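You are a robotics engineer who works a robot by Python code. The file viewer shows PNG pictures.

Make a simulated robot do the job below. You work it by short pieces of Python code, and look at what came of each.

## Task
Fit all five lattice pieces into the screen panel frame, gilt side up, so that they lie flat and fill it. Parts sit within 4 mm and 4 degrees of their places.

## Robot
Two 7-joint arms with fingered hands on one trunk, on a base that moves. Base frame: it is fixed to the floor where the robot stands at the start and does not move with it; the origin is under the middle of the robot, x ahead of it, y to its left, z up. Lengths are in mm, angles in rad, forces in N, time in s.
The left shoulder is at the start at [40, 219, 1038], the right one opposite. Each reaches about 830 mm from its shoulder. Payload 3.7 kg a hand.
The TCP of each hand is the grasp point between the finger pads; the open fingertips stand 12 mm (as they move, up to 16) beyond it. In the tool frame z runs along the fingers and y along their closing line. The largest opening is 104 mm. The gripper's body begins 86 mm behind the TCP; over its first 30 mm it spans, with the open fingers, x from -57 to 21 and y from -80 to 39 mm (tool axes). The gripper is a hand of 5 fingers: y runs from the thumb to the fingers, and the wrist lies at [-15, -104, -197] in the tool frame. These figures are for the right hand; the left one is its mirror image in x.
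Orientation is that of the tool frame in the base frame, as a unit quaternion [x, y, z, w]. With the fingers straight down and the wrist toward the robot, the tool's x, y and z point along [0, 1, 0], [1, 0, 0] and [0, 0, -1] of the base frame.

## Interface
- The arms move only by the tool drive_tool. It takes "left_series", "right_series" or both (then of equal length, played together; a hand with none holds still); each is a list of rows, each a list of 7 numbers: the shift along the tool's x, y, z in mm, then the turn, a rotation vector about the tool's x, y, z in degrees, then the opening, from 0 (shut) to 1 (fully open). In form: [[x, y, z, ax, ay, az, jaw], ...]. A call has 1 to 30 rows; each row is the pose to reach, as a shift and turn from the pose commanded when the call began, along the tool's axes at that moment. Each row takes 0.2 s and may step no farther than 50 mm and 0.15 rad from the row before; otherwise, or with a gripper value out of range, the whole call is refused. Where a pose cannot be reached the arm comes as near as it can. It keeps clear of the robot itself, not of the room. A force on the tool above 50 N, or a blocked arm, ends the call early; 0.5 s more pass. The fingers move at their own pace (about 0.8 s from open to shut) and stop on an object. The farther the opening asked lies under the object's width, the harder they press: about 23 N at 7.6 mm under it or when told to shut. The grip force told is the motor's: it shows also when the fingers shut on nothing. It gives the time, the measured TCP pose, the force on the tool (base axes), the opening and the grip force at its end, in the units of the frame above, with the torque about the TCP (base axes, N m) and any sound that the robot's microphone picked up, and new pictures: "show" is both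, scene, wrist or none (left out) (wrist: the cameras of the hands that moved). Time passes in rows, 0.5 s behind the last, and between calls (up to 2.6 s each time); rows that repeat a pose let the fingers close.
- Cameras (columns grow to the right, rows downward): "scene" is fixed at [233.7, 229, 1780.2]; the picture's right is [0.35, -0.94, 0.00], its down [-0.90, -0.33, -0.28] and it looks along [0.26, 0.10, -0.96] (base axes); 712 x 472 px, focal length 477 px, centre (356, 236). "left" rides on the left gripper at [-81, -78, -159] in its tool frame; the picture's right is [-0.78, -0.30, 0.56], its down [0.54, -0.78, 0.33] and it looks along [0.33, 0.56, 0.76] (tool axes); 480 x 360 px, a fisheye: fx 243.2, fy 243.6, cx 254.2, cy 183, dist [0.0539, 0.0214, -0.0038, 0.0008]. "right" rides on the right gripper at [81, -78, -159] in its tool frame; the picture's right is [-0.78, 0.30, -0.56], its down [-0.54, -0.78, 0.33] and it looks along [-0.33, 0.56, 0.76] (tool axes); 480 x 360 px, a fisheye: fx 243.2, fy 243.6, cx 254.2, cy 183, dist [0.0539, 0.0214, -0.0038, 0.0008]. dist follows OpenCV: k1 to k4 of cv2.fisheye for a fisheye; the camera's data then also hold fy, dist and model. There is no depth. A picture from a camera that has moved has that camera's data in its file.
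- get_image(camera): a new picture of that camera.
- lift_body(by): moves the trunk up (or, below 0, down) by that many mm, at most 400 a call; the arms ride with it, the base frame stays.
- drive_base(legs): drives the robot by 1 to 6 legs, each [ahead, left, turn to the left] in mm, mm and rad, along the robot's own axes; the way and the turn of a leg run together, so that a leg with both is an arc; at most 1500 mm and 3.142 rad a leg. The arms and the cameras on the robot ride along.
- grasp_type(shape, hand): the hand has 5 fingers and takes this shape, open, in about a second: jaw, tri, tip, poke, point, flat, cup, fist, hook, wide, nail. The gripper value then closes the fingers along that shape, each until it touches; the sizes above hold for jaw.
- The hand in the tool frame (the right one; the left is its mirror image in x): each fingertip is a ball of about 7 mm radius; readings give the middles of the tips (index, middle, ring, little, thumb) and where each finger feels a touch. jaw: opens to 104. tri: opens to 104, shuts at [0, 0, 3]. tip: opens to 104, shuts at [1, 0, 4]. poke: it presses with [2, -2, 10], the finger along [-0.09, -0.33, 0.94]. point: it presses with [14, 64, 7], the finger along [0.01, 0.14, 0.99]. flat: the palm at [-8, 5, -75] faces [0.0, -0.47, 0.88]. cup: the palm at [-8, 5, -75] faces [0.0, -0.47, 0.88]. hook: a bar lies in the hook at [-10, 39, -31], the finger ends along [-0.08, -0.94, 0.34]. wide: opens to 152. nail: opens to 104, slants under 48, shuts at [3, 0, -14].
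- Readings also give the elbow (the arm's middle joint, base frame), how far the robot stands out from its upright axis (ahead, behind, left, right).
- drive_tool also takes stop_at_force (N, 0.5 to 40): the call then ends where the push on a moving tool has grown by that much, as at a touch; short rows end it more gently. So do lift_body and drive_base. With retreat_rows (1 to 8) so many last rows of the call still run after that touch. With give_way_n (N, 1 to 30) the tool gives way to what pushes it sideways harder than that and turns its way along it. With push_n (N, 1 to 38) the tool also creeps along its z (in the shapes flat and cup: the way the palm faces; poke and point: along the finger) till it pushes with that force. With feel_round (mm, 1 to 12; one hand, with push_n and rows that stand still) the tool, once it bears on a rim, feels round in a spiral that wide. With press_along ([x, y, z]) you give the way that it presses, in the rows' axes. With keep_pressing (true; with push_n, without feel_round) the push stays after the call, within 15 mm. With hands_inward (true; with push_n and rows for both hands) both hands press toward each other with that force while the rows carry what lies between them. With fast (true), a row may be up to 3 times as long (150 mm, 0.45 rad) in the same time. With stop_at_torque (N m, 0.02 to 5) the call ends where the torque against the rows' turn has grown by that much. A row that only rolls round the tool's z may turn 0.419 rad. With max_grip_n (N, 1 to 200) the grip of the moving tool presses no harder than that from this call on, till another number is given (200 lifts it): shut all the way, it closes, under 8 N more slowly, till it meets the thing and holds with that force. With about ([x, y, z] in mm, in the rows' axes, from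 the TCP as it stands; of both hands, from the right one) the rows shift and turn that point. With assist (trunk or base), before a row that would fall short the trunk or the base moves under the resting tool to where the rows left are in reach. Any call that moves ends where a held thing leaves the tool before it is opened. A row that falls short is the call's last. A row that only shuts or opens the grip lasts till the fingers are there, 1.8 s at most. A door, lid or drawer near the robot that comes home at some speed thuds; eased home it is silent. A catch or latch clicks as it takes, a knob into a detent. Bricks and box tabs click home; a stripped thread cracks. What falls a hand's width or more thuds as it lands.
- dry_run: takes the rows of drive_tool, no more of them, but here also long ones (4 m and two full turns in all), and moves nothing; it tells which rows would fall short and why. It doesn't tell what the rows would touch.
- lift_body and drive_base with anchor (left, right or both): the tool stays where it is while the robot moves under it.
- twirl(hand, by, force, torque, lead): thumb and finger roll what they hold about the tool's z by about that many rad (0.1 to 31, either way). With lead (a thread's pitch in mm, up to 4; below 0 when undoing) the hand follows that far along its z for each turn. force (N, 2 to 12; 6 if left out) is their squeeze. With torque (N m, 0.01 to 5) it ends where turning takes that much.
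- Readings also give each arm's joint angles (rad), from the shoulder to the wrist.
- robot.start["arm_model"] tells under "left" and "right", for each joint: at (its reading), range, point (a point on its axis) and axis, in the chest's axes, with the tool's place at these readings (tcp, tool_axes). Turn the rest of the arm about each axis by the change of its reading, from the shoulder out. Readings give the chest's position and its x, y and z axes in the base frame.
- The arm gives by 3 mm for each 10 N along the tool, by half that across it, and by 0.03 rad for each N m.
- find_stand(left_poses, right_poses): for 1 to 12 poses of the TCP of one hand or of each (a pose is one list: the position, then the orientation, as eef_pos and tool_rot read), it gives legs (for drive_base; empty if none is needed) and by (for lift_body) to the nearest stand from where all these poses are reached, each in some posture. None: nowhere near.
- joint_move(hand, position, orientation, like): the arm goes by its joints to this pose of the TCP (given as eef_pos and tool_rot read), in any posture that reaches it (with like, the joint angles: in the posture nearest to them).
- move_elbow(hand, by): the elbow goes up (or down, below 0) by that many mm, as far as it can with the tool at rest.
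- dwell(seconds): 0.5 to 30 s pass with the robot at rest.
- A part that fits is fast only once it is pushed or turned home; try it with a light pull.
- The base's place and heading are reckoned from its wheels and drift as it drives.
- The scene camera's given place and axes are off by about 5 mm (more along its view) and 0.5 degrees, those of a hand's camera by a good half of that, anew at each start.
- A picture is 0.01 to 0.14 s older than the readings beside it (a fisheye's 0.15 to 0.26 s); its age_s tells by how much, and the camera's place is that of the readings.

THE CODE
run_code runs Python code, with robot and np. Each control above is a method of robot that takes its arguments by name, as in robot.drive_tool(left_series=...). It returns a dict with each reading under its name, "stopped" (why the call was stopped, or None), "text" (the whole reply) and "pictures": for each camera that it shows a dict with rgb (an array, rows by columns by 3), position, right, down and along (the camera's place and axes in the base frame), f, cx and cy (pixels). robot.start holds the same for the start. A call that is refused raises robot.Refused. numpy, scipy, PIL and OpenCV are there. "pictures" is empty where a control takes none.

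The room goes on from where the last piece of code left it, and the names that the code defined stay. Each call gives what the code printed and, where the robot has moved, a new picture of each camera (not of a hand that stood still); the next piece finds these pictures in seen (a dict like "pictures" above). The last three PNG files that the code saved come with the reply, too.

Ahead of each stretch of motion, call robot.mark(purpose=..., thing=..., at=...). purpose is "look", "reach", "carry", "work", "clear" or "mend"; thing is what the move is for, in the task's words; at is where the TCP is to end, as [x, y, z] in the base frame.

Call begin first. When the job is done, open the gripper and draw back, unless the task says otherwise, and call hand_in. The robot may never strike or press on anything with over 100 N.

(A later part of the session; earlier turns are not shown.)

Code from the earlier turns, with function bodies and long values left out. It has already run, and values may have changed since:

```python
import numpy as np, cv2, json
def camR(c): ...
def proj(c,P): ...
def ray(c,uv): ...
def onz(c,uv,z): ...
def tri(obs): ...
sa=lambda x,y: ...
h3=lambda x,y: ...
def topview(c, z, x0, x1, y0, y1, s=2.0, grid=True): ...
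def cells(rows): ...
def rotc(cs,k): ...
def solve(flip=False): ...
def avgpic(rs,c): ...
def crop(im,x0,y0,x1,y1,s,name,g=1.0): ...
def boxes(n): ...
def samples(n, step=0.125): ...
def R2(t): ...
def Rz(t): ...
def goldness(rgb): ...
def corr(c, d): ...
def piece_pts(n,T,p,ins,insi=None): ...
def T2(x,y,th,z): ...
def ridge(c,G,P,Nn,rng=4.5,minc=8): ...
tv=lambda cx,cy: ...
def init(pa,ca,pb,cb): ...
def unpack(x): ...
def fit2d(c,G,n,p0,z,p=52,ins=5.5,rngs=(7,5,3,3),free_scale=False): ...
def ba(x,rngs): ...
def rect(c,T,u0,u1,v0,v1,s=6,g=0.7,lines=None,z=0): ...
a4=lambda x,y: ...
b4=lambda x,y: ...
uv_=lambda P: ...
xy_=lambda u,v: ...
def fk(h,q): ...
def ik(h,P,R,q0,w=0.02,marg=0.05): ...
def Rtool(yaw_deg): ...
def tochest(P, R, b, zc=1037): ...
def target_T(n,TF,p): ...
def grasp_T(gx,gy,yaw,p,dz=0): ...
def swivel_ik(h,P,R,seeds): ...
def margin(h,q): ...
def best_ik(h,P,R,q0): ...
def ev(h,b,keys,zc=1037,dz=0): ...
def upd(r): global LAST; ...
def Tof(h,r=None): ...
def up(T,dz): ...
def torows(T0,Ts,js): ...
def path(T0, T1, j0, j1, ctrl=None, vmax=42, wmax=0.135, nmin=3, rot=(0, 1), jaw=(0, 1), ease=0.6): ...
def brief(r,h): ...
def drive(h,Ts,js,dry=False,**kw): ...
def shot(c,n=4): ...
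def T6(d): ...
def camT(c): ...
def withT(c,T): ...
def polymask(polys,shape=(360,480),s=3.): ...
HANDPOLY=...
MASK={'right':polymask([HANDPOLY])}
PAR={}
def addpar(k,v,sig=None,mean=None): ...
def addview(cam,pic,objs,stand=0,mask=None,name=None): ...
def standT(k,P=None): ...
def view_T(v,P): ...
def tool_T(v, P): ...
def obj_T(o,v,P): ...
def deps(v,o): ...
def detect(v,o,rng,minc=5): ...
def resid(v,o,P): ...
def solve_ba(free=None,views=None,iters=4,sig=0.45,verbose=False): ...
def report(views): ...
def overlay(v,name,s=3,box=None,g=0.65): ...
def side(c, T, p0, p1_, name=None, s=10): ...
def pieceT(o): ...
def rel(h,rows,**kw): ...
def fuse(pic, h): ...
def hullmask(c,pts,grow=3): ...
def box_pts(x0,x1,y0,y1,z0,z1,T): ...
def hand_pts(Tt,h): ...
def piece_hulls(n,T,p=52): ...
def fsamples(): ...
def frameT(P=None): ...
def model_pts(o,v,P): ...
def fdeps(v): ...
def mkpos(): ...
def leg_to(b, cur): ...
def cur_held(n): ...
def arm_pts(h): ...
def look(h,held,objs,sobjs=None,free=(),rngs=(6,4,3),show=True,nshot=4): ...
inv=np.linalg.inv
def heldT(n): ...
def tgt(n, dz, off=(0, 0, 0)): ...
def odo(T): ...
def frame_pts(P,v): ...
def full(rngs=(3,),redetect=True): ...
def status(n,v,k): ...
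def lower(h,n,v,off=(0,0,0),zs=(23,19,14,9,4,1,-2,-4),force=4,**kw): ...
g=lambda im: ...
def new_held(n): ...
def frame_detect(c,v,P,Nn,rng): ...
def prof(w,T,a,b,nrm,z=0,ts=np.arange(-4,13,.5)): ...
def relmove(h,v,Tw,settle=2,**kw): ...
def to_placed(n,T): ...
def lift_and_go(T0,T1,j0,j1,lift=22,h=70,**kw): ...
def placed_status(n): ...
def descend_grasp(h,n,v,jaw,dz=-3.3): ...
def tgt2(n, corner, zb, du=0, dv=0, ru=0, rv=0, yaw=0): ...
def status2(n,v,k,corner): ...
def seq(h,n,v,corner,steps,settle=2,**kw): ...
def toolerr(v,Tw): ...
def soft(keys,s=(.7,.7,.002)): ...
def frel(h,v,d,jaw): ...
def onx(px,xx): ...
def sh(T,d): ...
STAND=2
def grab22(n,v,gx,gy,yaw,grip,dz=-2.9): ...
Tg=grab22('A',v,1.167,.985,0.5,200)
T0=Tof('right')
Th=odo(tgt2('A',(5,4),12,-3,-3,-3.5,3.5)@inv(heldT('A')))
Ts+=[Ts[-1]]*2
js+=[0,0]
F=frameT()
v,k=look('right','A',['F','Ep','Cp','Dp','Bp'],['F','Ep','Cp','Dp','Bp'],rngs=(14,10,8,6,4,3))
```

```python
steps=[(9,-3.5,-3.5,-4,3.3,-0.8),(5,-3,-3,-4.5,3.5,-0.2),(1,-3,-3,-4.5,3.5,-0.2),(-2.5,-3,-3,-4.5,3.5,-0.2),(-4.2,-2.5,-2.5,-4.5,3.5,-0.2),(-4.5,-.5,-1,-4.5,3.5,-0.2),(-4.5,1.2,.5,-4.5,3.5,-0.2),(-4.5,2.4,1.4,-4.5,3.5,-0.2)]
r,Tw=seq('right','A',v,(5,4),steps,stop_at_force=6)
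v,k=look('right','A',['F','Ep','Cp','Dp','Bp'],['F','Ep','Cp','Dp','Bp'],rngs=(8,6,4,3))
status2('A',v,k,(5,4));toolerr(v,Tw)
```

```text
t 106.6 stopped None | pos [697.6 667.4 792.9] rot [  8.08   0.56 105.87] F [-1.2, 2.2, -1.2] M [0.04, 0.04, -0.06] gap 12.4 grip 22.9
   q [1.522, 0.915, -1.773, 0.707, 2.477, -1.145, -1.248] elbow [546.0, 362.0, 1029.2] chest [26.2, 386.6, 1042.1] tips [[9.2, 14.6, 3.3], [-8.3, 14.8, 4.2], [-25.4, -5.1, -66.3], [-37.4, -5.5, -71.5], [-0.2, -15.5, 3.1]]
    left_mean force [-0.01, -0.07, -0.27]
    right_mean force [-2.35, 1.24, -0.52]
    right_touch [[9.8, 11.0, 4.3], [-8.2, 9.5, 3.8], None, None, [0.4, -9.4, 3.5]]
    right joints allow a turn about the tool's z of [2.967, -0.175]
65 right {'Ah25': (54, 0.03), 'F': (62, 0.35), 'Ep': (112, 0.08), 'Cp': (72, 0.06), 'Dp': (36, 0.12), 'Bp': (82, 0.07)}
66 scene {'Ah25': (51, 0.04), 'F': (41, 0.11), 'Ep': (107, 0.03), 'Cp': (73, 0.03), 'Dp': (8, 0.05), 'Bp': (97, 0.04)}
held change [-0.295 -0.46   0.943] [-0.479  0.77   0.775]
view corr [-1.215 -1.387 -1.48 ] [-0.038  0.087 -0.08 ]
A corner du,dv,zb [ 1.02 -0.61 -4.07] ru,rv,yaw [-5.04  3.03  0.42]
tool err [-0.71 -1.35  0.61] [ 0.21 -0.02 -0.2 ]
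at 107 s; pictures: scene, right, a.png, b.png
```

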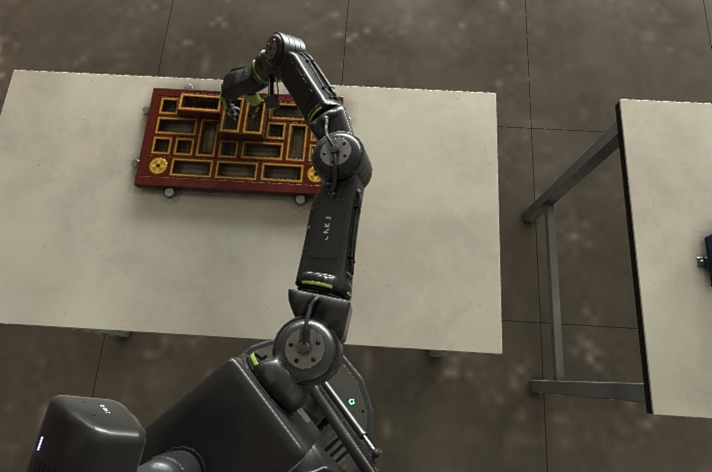

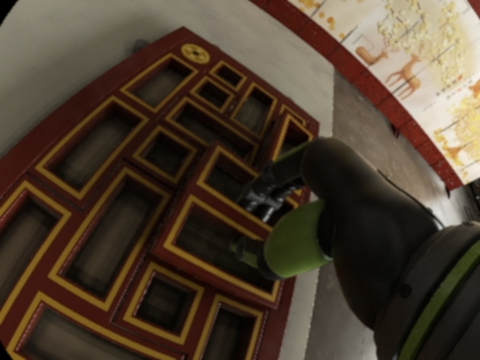

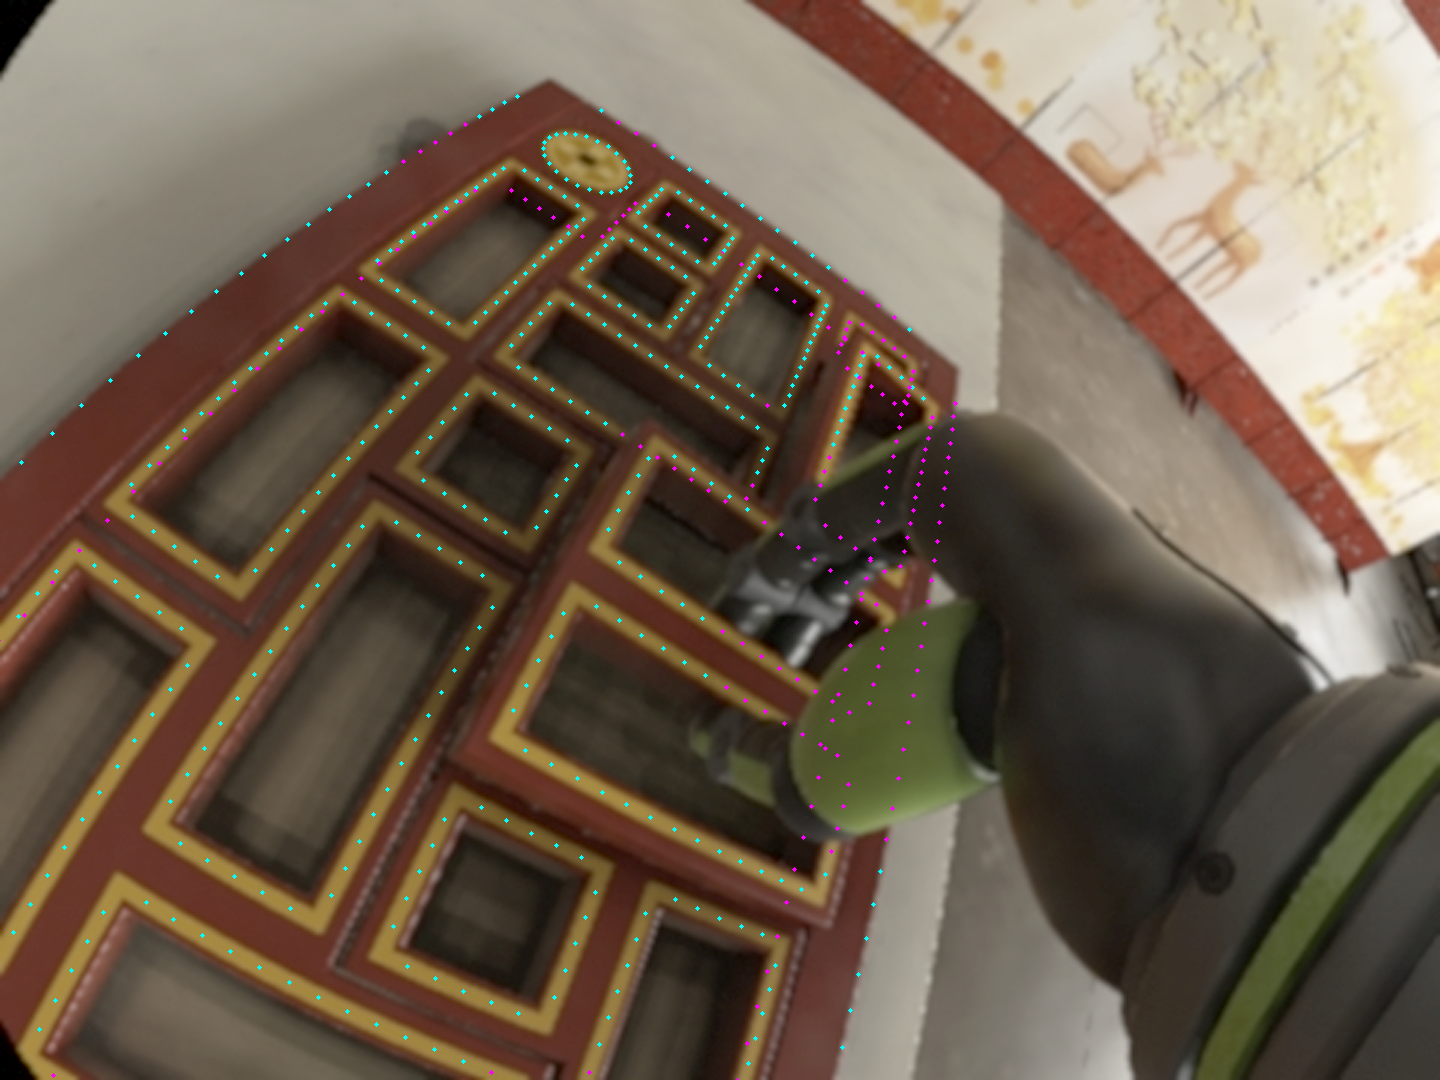

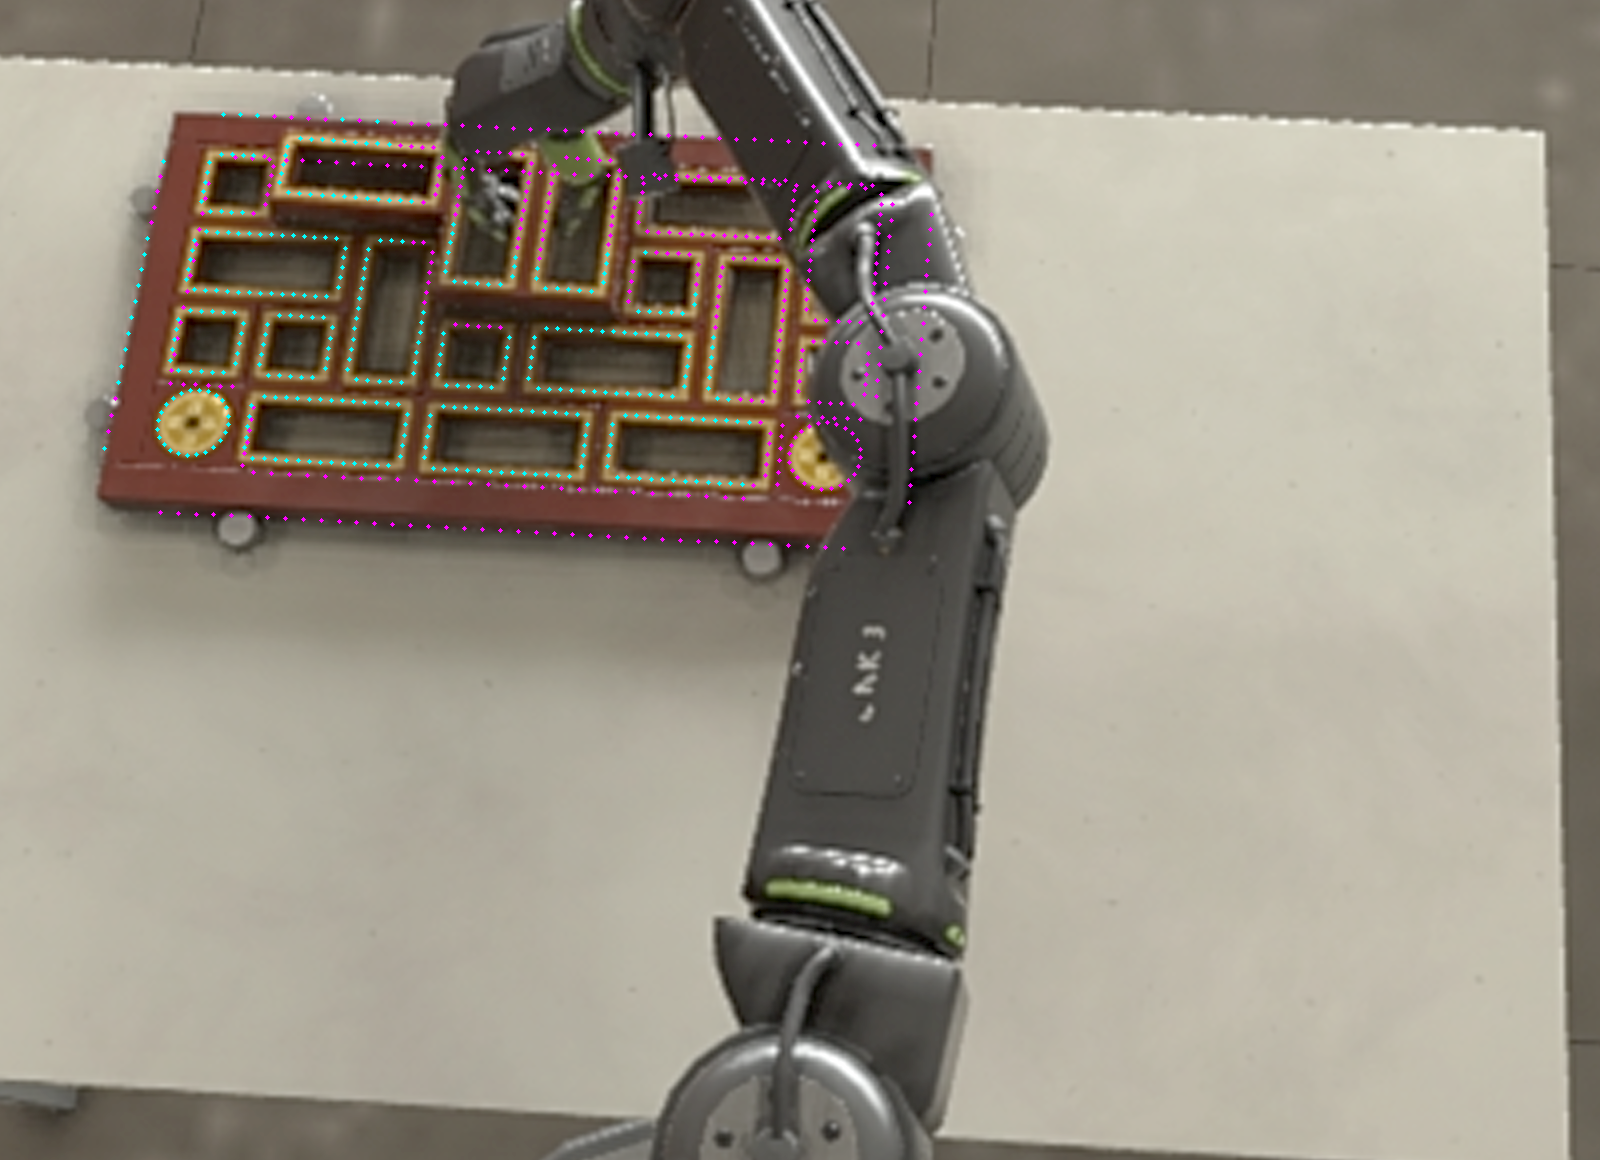

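```python
steps=[(-4.2,1.15,-.4,-4.1,3.0,0.05),(-4.4,1.25,-.2,-3.1,2.8,-0.2),(-4.5,1.3,-.1,-2.1,2.3,-0.25),(-4.5,1.35,0,-1.2,1.7,-0.25),(-4.5,1.35,0,-.6,1.1,-0.2),(-4.5,1.35,0,-.2,.5,-0.2),(-4.5,1.35,0,0,0,-0.15)]
r,Tw=seq('right','A',v,(5,4),steps,stop_at_force=4)
v,k=look('right','A',['F','Ep','Cp','Dp','Bp'],['F','Ep','Cp','Dp','Bp'],rngs=(8,6,4,3))
status2('A',v,k,(5,4));toolerr(v,Tw)
```

```text
t 108.6 stopped None | pos [696.4 667.5 788.3] rot [  2.44  -1.69 105.96] F [-2.4, 2.7, 0.7] M [-0.03, 0.0, -0.08] gap 12.3 grip 23.7
   q [1.555, 0.96, -1.81, 0.852, 2.377, -1.03, -1.185] elbow [549.1, 349.9, 1034.4] chest [26.0, 386.6, 1042.2] tips [[7.8, 14.6, 4.8], [-8.3, 14.8, 4.2], [-25.4, -5.1, -66.3], [-37.4, -5.5, -71.5], [0.6, -15.1, 2.9]]
    left_mean force [-0.32, 0.2, 0.16]
    right_mean force [-2.25, 1.97, 0.01]
    right_touch [[9.1, 11.4, 4.4], [-8.5, 11.5, 3.8], None, None, [0.0, -9.8, 2.8]]
    right joints allow a turn about the tool's z of [0.698, -0.349]
67 right {'Ah26': (52, 0.04), 'F': (62, 0.35), 'Ep': (112, 0.07), 'Cp': (70, 0.06), 'Dp': (36, 0.11), 'Bp': (88, 0.08)}
68 scene {'Ah26': (47, 0.04), 'F': (42, 0.11), 'Ep': (107, 0.03), 'Cp': (76, 0.03), 'Dp': (7, 0.06), 'Bp': (89, 0.03)}
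held change [-0.027  0.539  2.466] [-1.317  1.178 -0.106]
view corr [-0.994 -1.992 -1.45 ] [-0.179  0.088 -0.01 ]
A corner du,dv,zb [ 1.65 -0.32 -3.44] ru,rv,yaw [-1.64 -1.11  0.02]
tool err [ 0.51 -0.09  1.26] [-0.46  0.21  0.27]
at 109 s; pictures: scene, right, a.png, b.png
```

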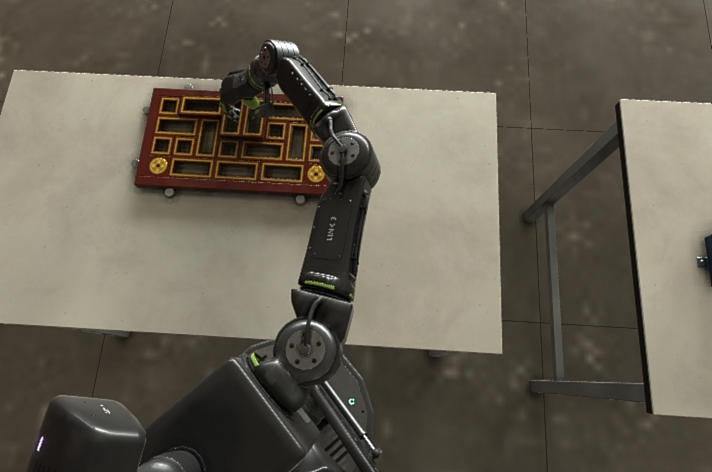

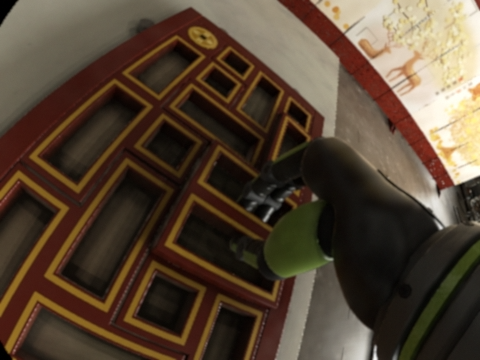

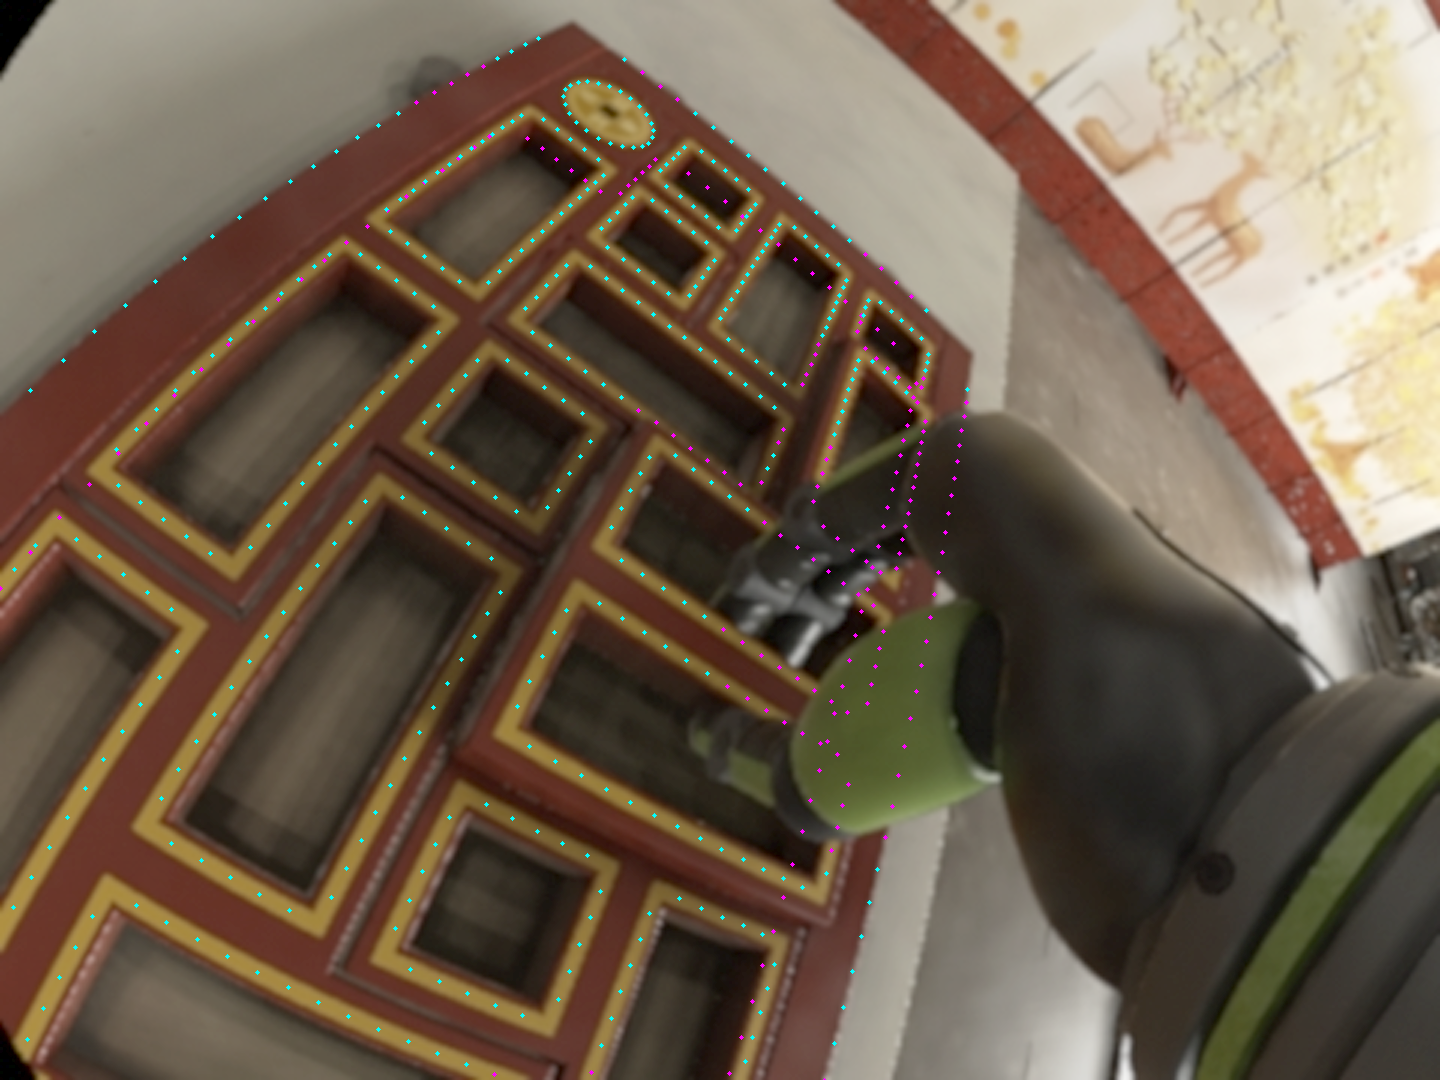

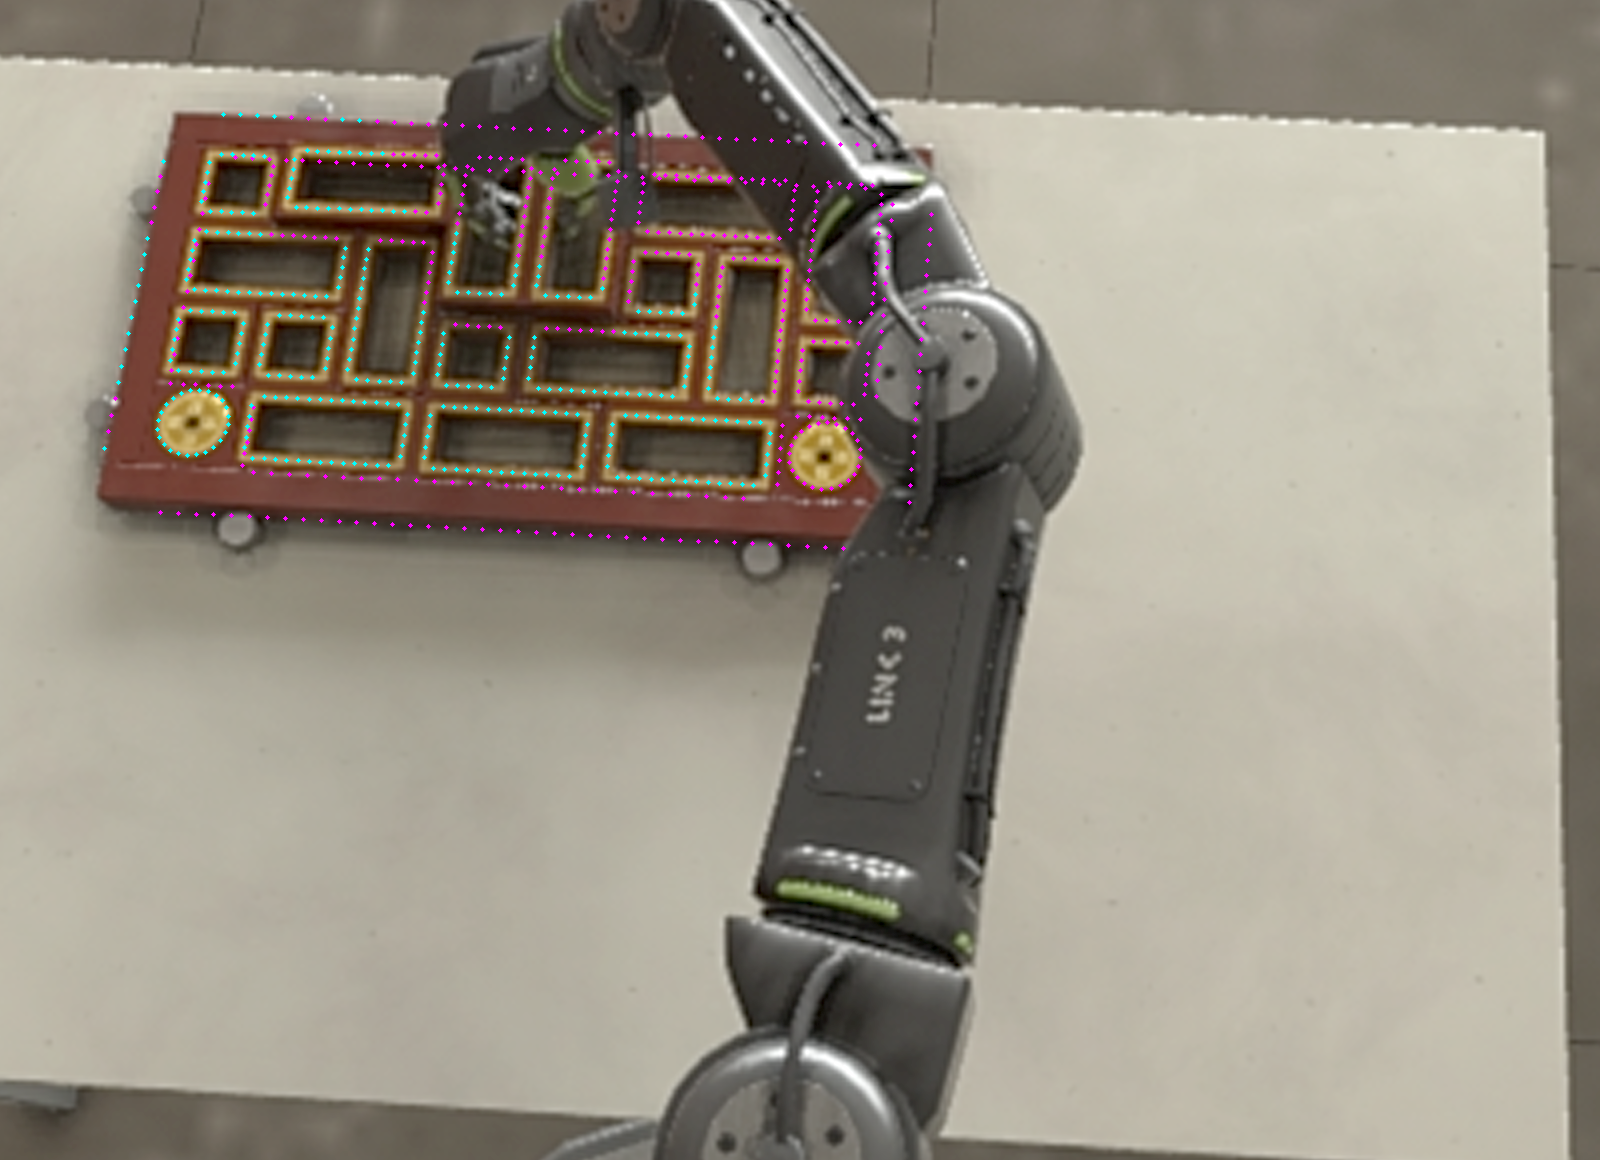

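```python
steps=[(-5.5,1.3,-.5,-1.0,-.6,-0.05),(-8,.9,-.8,-.5,-.2,-0.1),(-10.5,.5,-1.1,-.1,0,-0.1),(-12.5,.2,-1.3,0,0,-0.1),(-14,.1,-1.4,0,0,-0.1),(-14.7,.1,-1.4,0,0,-0.1)]
r,Tw=seq('right','A',v,(5,4),steps,stop_at_force=8)
v,k=look('right','A',['F','Ep','Cp','Dp','Bp'],['F','Ep','Cp','Dp','Bp'],rngs=(8,6,4,3))
status2('A',v,k,(5,4));toolerr(v,Tw)
```

```text
t 110.4 stopped None | pos [696.2 667.7 776.5] rot [  1.88  -4.13 105.6 ] F [-0.4, -1.3, 3.5] M [-0.03, 0.02, 0.0] gap 12.3 grip 23.3
   q [1.529, 0.986, -1.798, 0.906, 2.368, -0.96, -1.197] elbow [551.4, 337.1, 1028.5] chest [26.0, 385.9, 1042.2] tips [[7.8, 14.6, 4.8], [-8.3, 14.8, 4.2], [-25.4, -5.1, -66.3], [-37.4, -5.5, -71.5], [0.6, -15.1, 2.9]]
    left_mean force [-0.28, 0.05, -0.13]
    right_mean force [-0.22, -0.98, 2.93]
    right_touch [[9.2, 11.5, 3.9], [-7.9, 10.8, 3.9], None, None, [0.8, -10.4, 2.6]]
    right joints allow a turn about the tool's z of [0.524, -0.349]
69 right {'Ah27': (54, 0.05), 'F': (62, 0.37), 'Ep': (112, 0.06), 'Cp': (64, 0.05), 'Dp': (26, 0.08), 'Bp': (97, 0.05)}
70 scene {'Ah27': (44, 0.04), 'F': (49, 0.1), 'Ep': (105, 0.03), 'Cp': (77, 0.03), 'Dp': (5, 0.05), 'Bp': (97, 0.03)}
held change [ 0.444 -0.452  0.538] [0.043 0.405 0.404]
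view corr [-0.433 -1.841 -2.188] [-0.093  0.109 -0.003]
A corner du,dv,zb [  1.45  -0.23 -13.85] ru,rv,yaw [-0.14 -0.01  0.08]
tool err [1.45 0.99 0.78] [ 0.27 -0.06 -0.22]
at 110 s; pictures: scene, right, a.png, b.png
```

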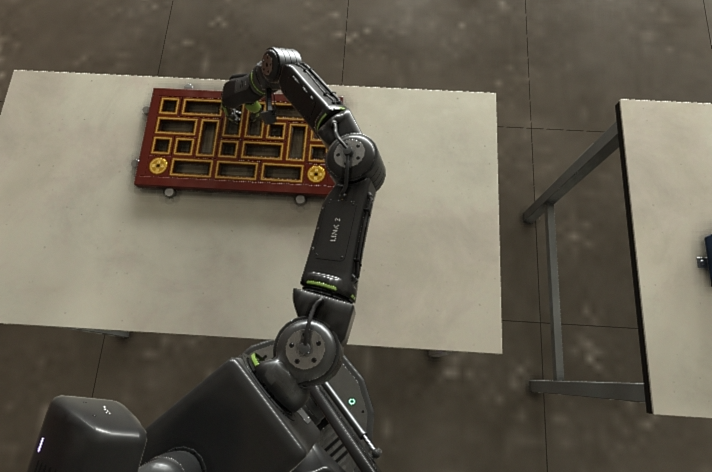

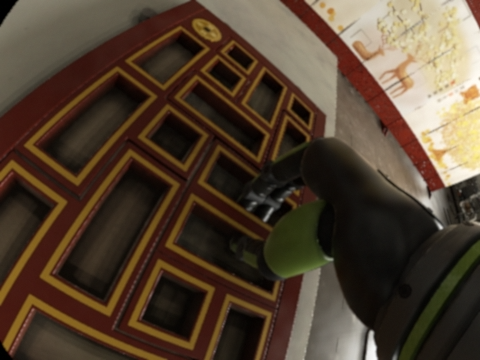

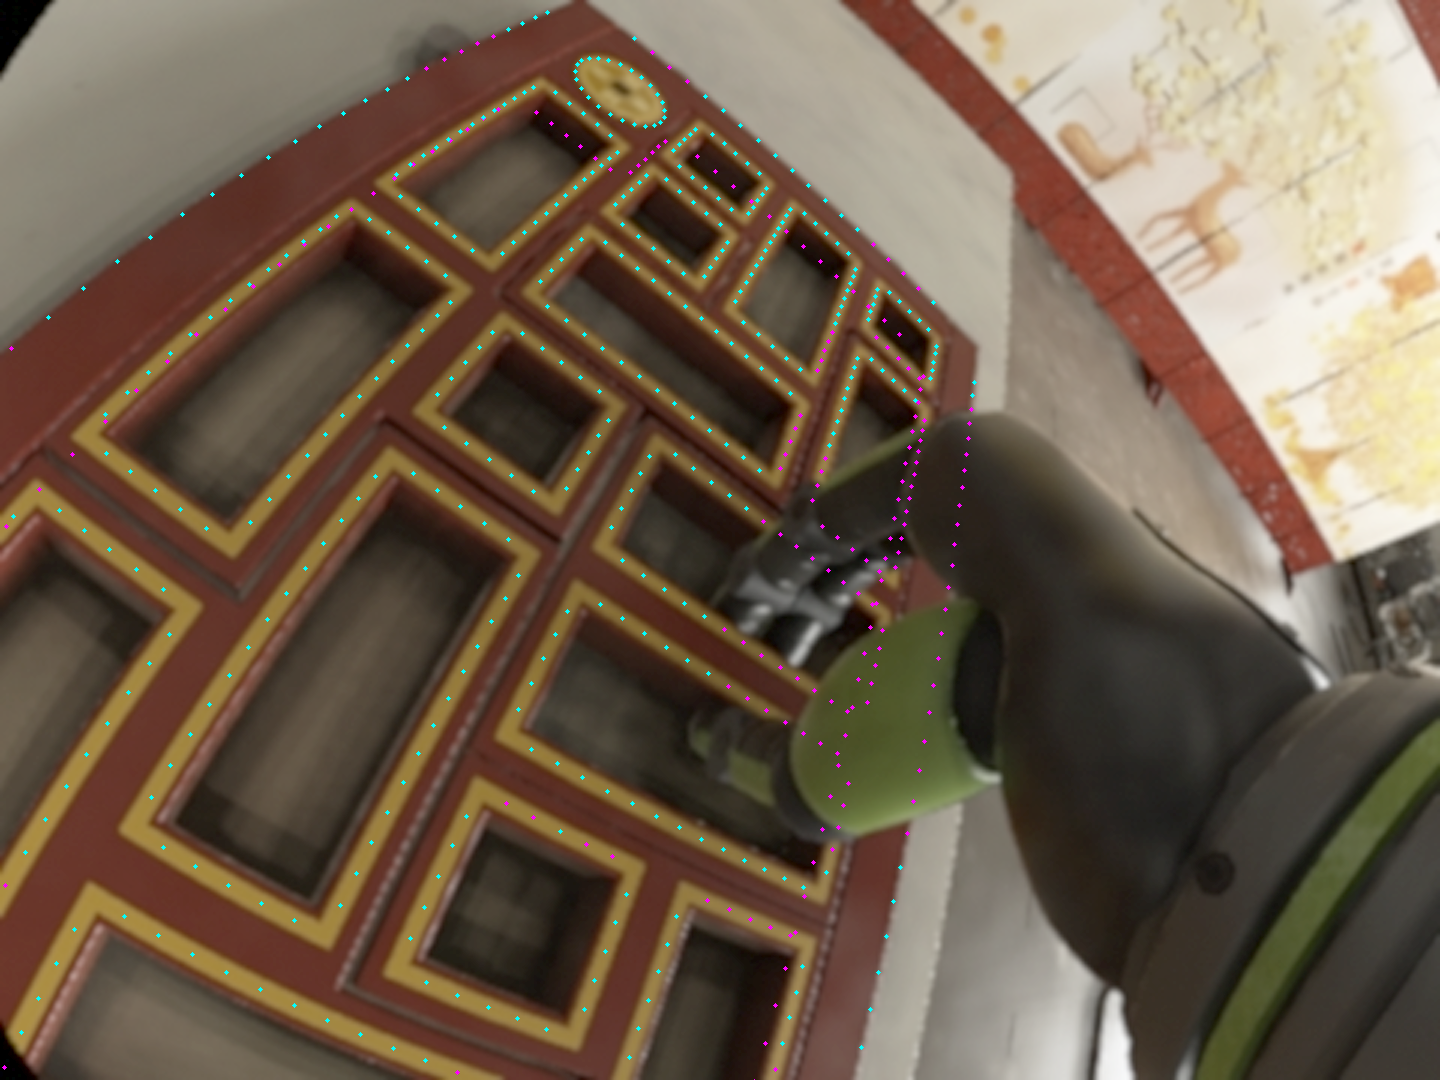

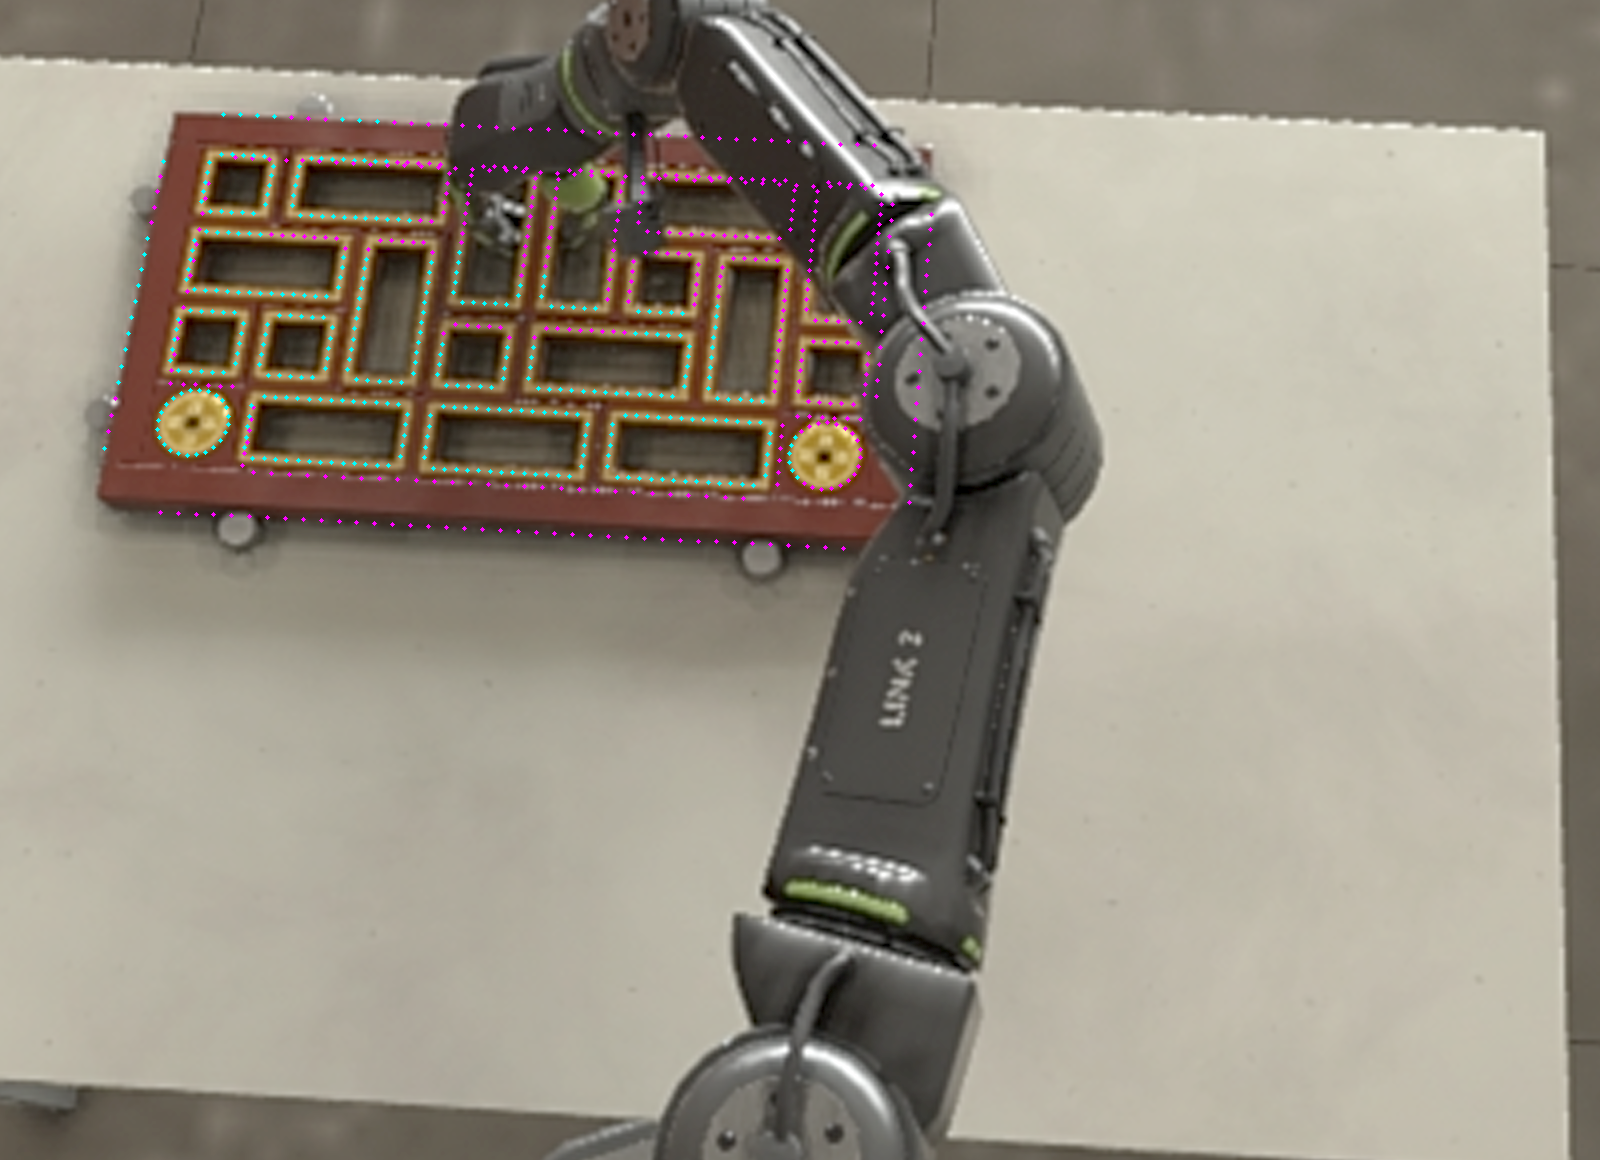

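```python
to_placed('A',obj_T(k,v,PAR));placed_status('A')
T0=Tof('right');Fo=odo(frameT());print(Fo.round(2))
T1=np.eye(4);T1[:3,3]=[540,320,930]
Rd=np.array([[0,1,0],[1,0,0],[0,0,-1]],float).T
T1[:3,:3]=Rz(np.radians(45))@Rd
print(inv(Fo)@T1[:,3])
Ta=up(T0,28)
Ts,js=path(Ta,T1,.26,1,ctrl=[Ta[:3,3]+[0,0,90],T1[:3,3]*.6+Ta[:3,3]*.4+[0,0,45]],rot=(.1,1),jaw=(.08,.7))
Ts=[up(T0,1),up(T0,1),up(T0,6),up(T0,15),Ta]+Ts;js=[.26]*5+js
for T,j in zip(Ts,js): print(T[:3,3].round(0),round(j,2))
r=drive('right',Ts,js,dry=True)
```

```text
A placed offset [ 1.5  -0.31  2.02] yaw 0.08
[[  0.26   0.97  -0.   484.02]
 [ -0.97   0.26   0.   826.98]
 [  0.     0.     1.   779.66]
 [  0.     0.     0.     1.  ]]
[504.323 -76.988 149.987   1.   ]
[696. 668. 778.] 0.26
[696. 668. 778.] 0.26
[696. 668. 782.] 0.26
[696. 668. 792.] 0.26
[696. 668. 804.] 0.26
[694. 664. 825.] 0.26
[688. 650. 846.] 0.37
[677. 624. 867.] 0.5
[661. 590. 884.] 0.63
[645. 554. 897.] 0.74
[628. 517. 906.] 0.84
[612. 480. 914.] 0.94
[595. 442. 920.] 1.0
[578. 405. 924.] 1.0
[562. 368. 927.] 1.0
[549. 340. 929.] 1.0
[540. 320. 930.] 1.0
17 rows: every row is in reach
right fingertips at the last pose, as now bent (base frame): [[545.0, 337.0, 924.0], [557.0, 325.0, 925.0], [555.0, 299.0, 995.0], [563.0, 290.0, 1000.0], [530.0, 310.0, 926.0]]
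at 110 s; pictures: scene
```

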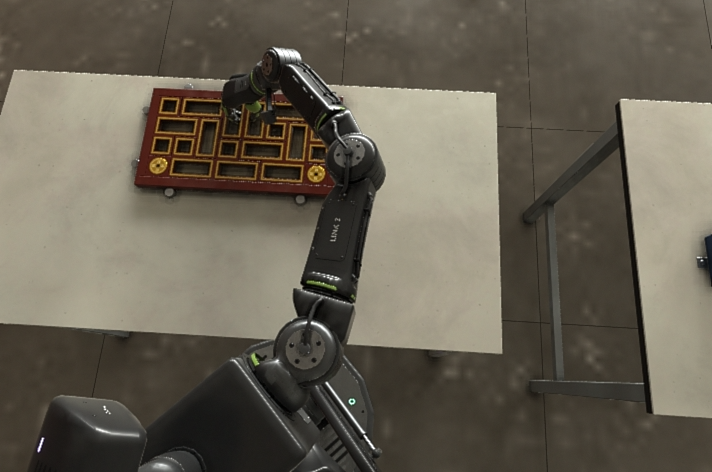

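```python
T1[:3,3]=[595,340,905];T1[:3,:3]=Rz(np.radians(40))@Rd
robot.mark(purpose='clear',thing='lattice piece (A)',at=[595.,340.,905.])
r=rel('right',[frel('right',v,(0.2,0,0.6),.26),frel('right',v,(0.2,0,0.6),.26)])
ok=np.linalg.norm(r['right_force'])<5 if 'right_force' in r else None
print(ok,[q for q in r.keys()])
if ok is not False and r['stopped'] is None:
    T0=Tof('right');Ta=up(T0,27)
    Ts,js=path(Ta,T1,.26,1,ctrl=[Ta[:3,3]+[0,0,80],T1[:3,3]*.6+Ta[:3,3]*.4+[0,0,40]],rot=(.1,1),jaw=(.1,.75))
    Ts=[up(T0,5),up(T0,14),Ta]+Ts+[Ts[-1]];js=[.26]*3+js+[1]
    d=drive('right',Ts,js,dry=True)
    if 'every row is in reach' in d['text']:
        r=drive('right',Ts,js)
```

```text
t 111.9 stopped None | pos [696.7 667.9 777. ] rot [  1.78  -4.22 105.71] F [-0.1, 0.1, 3.0] M [-0.03, 0.0, 0.02] gap 29.6 grip 0.1
   q [1.529, 0.986, -1.798, 0.906, 2.368, -0.96, -1.197] elbow [550.4, 340.8, 1031.8] chest [26.0, 385.6, 1041.0] tips [[9.3, 20.9, 4.1], [-8.2, 21.3, 3.9], [-24.6, -6.6, -57.4], [-36.6, -8.1, -61.9], [0.3, -21.2, 3.6]]
    right_touch [None, None, None, None, [3.8, -24.5, 11.5]]
    right joints allow a turn about the tool's z of [0.524, -0.349]
None ['stopped', 'text', 'time', 'left_eef_pos', 'left_tool_rot', 'left_ft_force', 'left_moment', 'left_finger_gap', 'left_finger_force', 'left_shape', 'left_fingertips', 'left_joint angles', 'left_elbow', 'right_eef_pos', 'right_tool_rot', 'right_ft_force', 'right_moment', 'right_finger_gap', 'right_finger_force', 'right_shape', 'right_fingertips', 'right_touch', 'right_joint angles', 'right_elbow', "right joints allow a turn about the tool's z of", 'trunk travel left (down, up)', 'robot x, y, heading', 'stands out', 'chest position', 'chest axes', 'pictures']
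16 rows: every row is in reach
right fingertips at the last pose, as now bent (base frame): [[606.0, 360.0, 900.0], [617.0, 347.0, 900.0], [606.0, 316.0, 962.0], [612.0, 307.0, 967.0], [578.0, 326.0, 902.0]]
t 116.4 stopped None | pos [597.7 339.5 903.5] rot [-0.33  0.   39.95] F [-0.5, -0.2, 0.1] M [-0.02, -0.01, 0.0] gap 103.4 grip 0.1
   q [2.098, 2.176, -1.592, 2.239, 1.353, -1.482, 0.349] elbow [394.6, 44.2, 958.2] chest [25.8, 384.6, 1041.9] tips [[8.4, 57.8, 3.0], [-9.6, 59.1, 4.1], [-24.8, -6.7, -55.8], [-36.6, -8.1, -61.9], [-0.1, -60.0, 2.0]]
    right joints allow a turn about the tool's z of [1.047, -2.094]
at 116 s; pictures: scene, right
```

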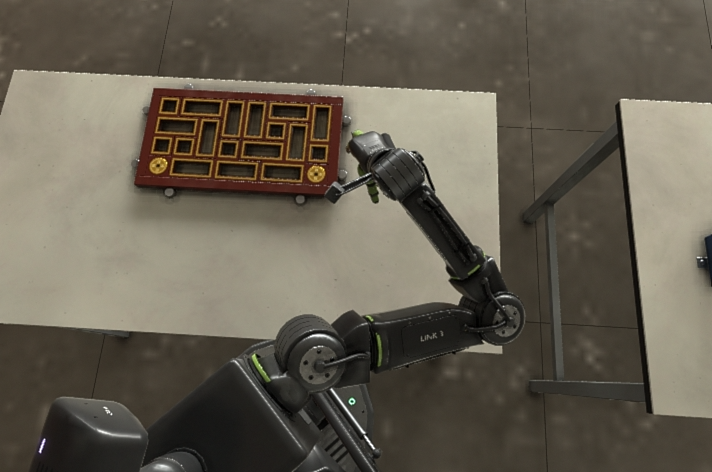

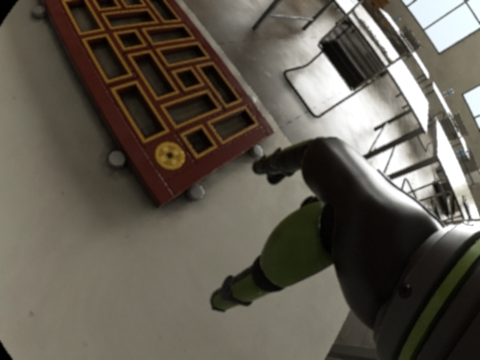

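```python
MASK['right']=polymask([HANDPOLY])
keys=['Ep','Dp','Cp','Bp','Ap']
soft(keys)
v,k=look('right',None,['F']+keys,['F']+keys,free=keys,rngs=(8,6,4,3))
for n in 'EDCBA': placed_status(n)
from PIL import Image
p=robot.get_image(camera='scene')['pictures']['scene']['rgb']
Image.fromarray(p[70:220,120:370]).resize((1500,900),Image.LANCZOS).save('c.png')
```

```text
71 right {'F': (51, 0.29), 'Ep': (92, 0.03), 'Dp': (111, 0.04), 'Cp': (108, 0.03), 'Bp': (37, 0.07), 'Ap': (93, 0.04)}
72 scene {'F': (82, 0.1), 'Ep': (112, 0.03), 'Dp': (112, 0.03), 'Cp': (108, 0.03), 'Bp': (112, 0.03), 'Ap': (108, 0.03)}
view corr [-1.335  0.356 -3.446] [-0.045 -0.101  0.062]
E placed offset [-0.66 -1.22  2.02] yaw -0.21
D placed offset [ 0.67 -0.12  2.02] yaw 0.02
C placed offset [ 0.6  -0.97  2.02] yaw -0.30
B placed offset [-0.86 -0.9   2.02] yaw -0.08
A placed offset [ 0.05 -0.21  2.02] yaw 0.09
at 116 s; pictures: a.png, b.png, c.png
```

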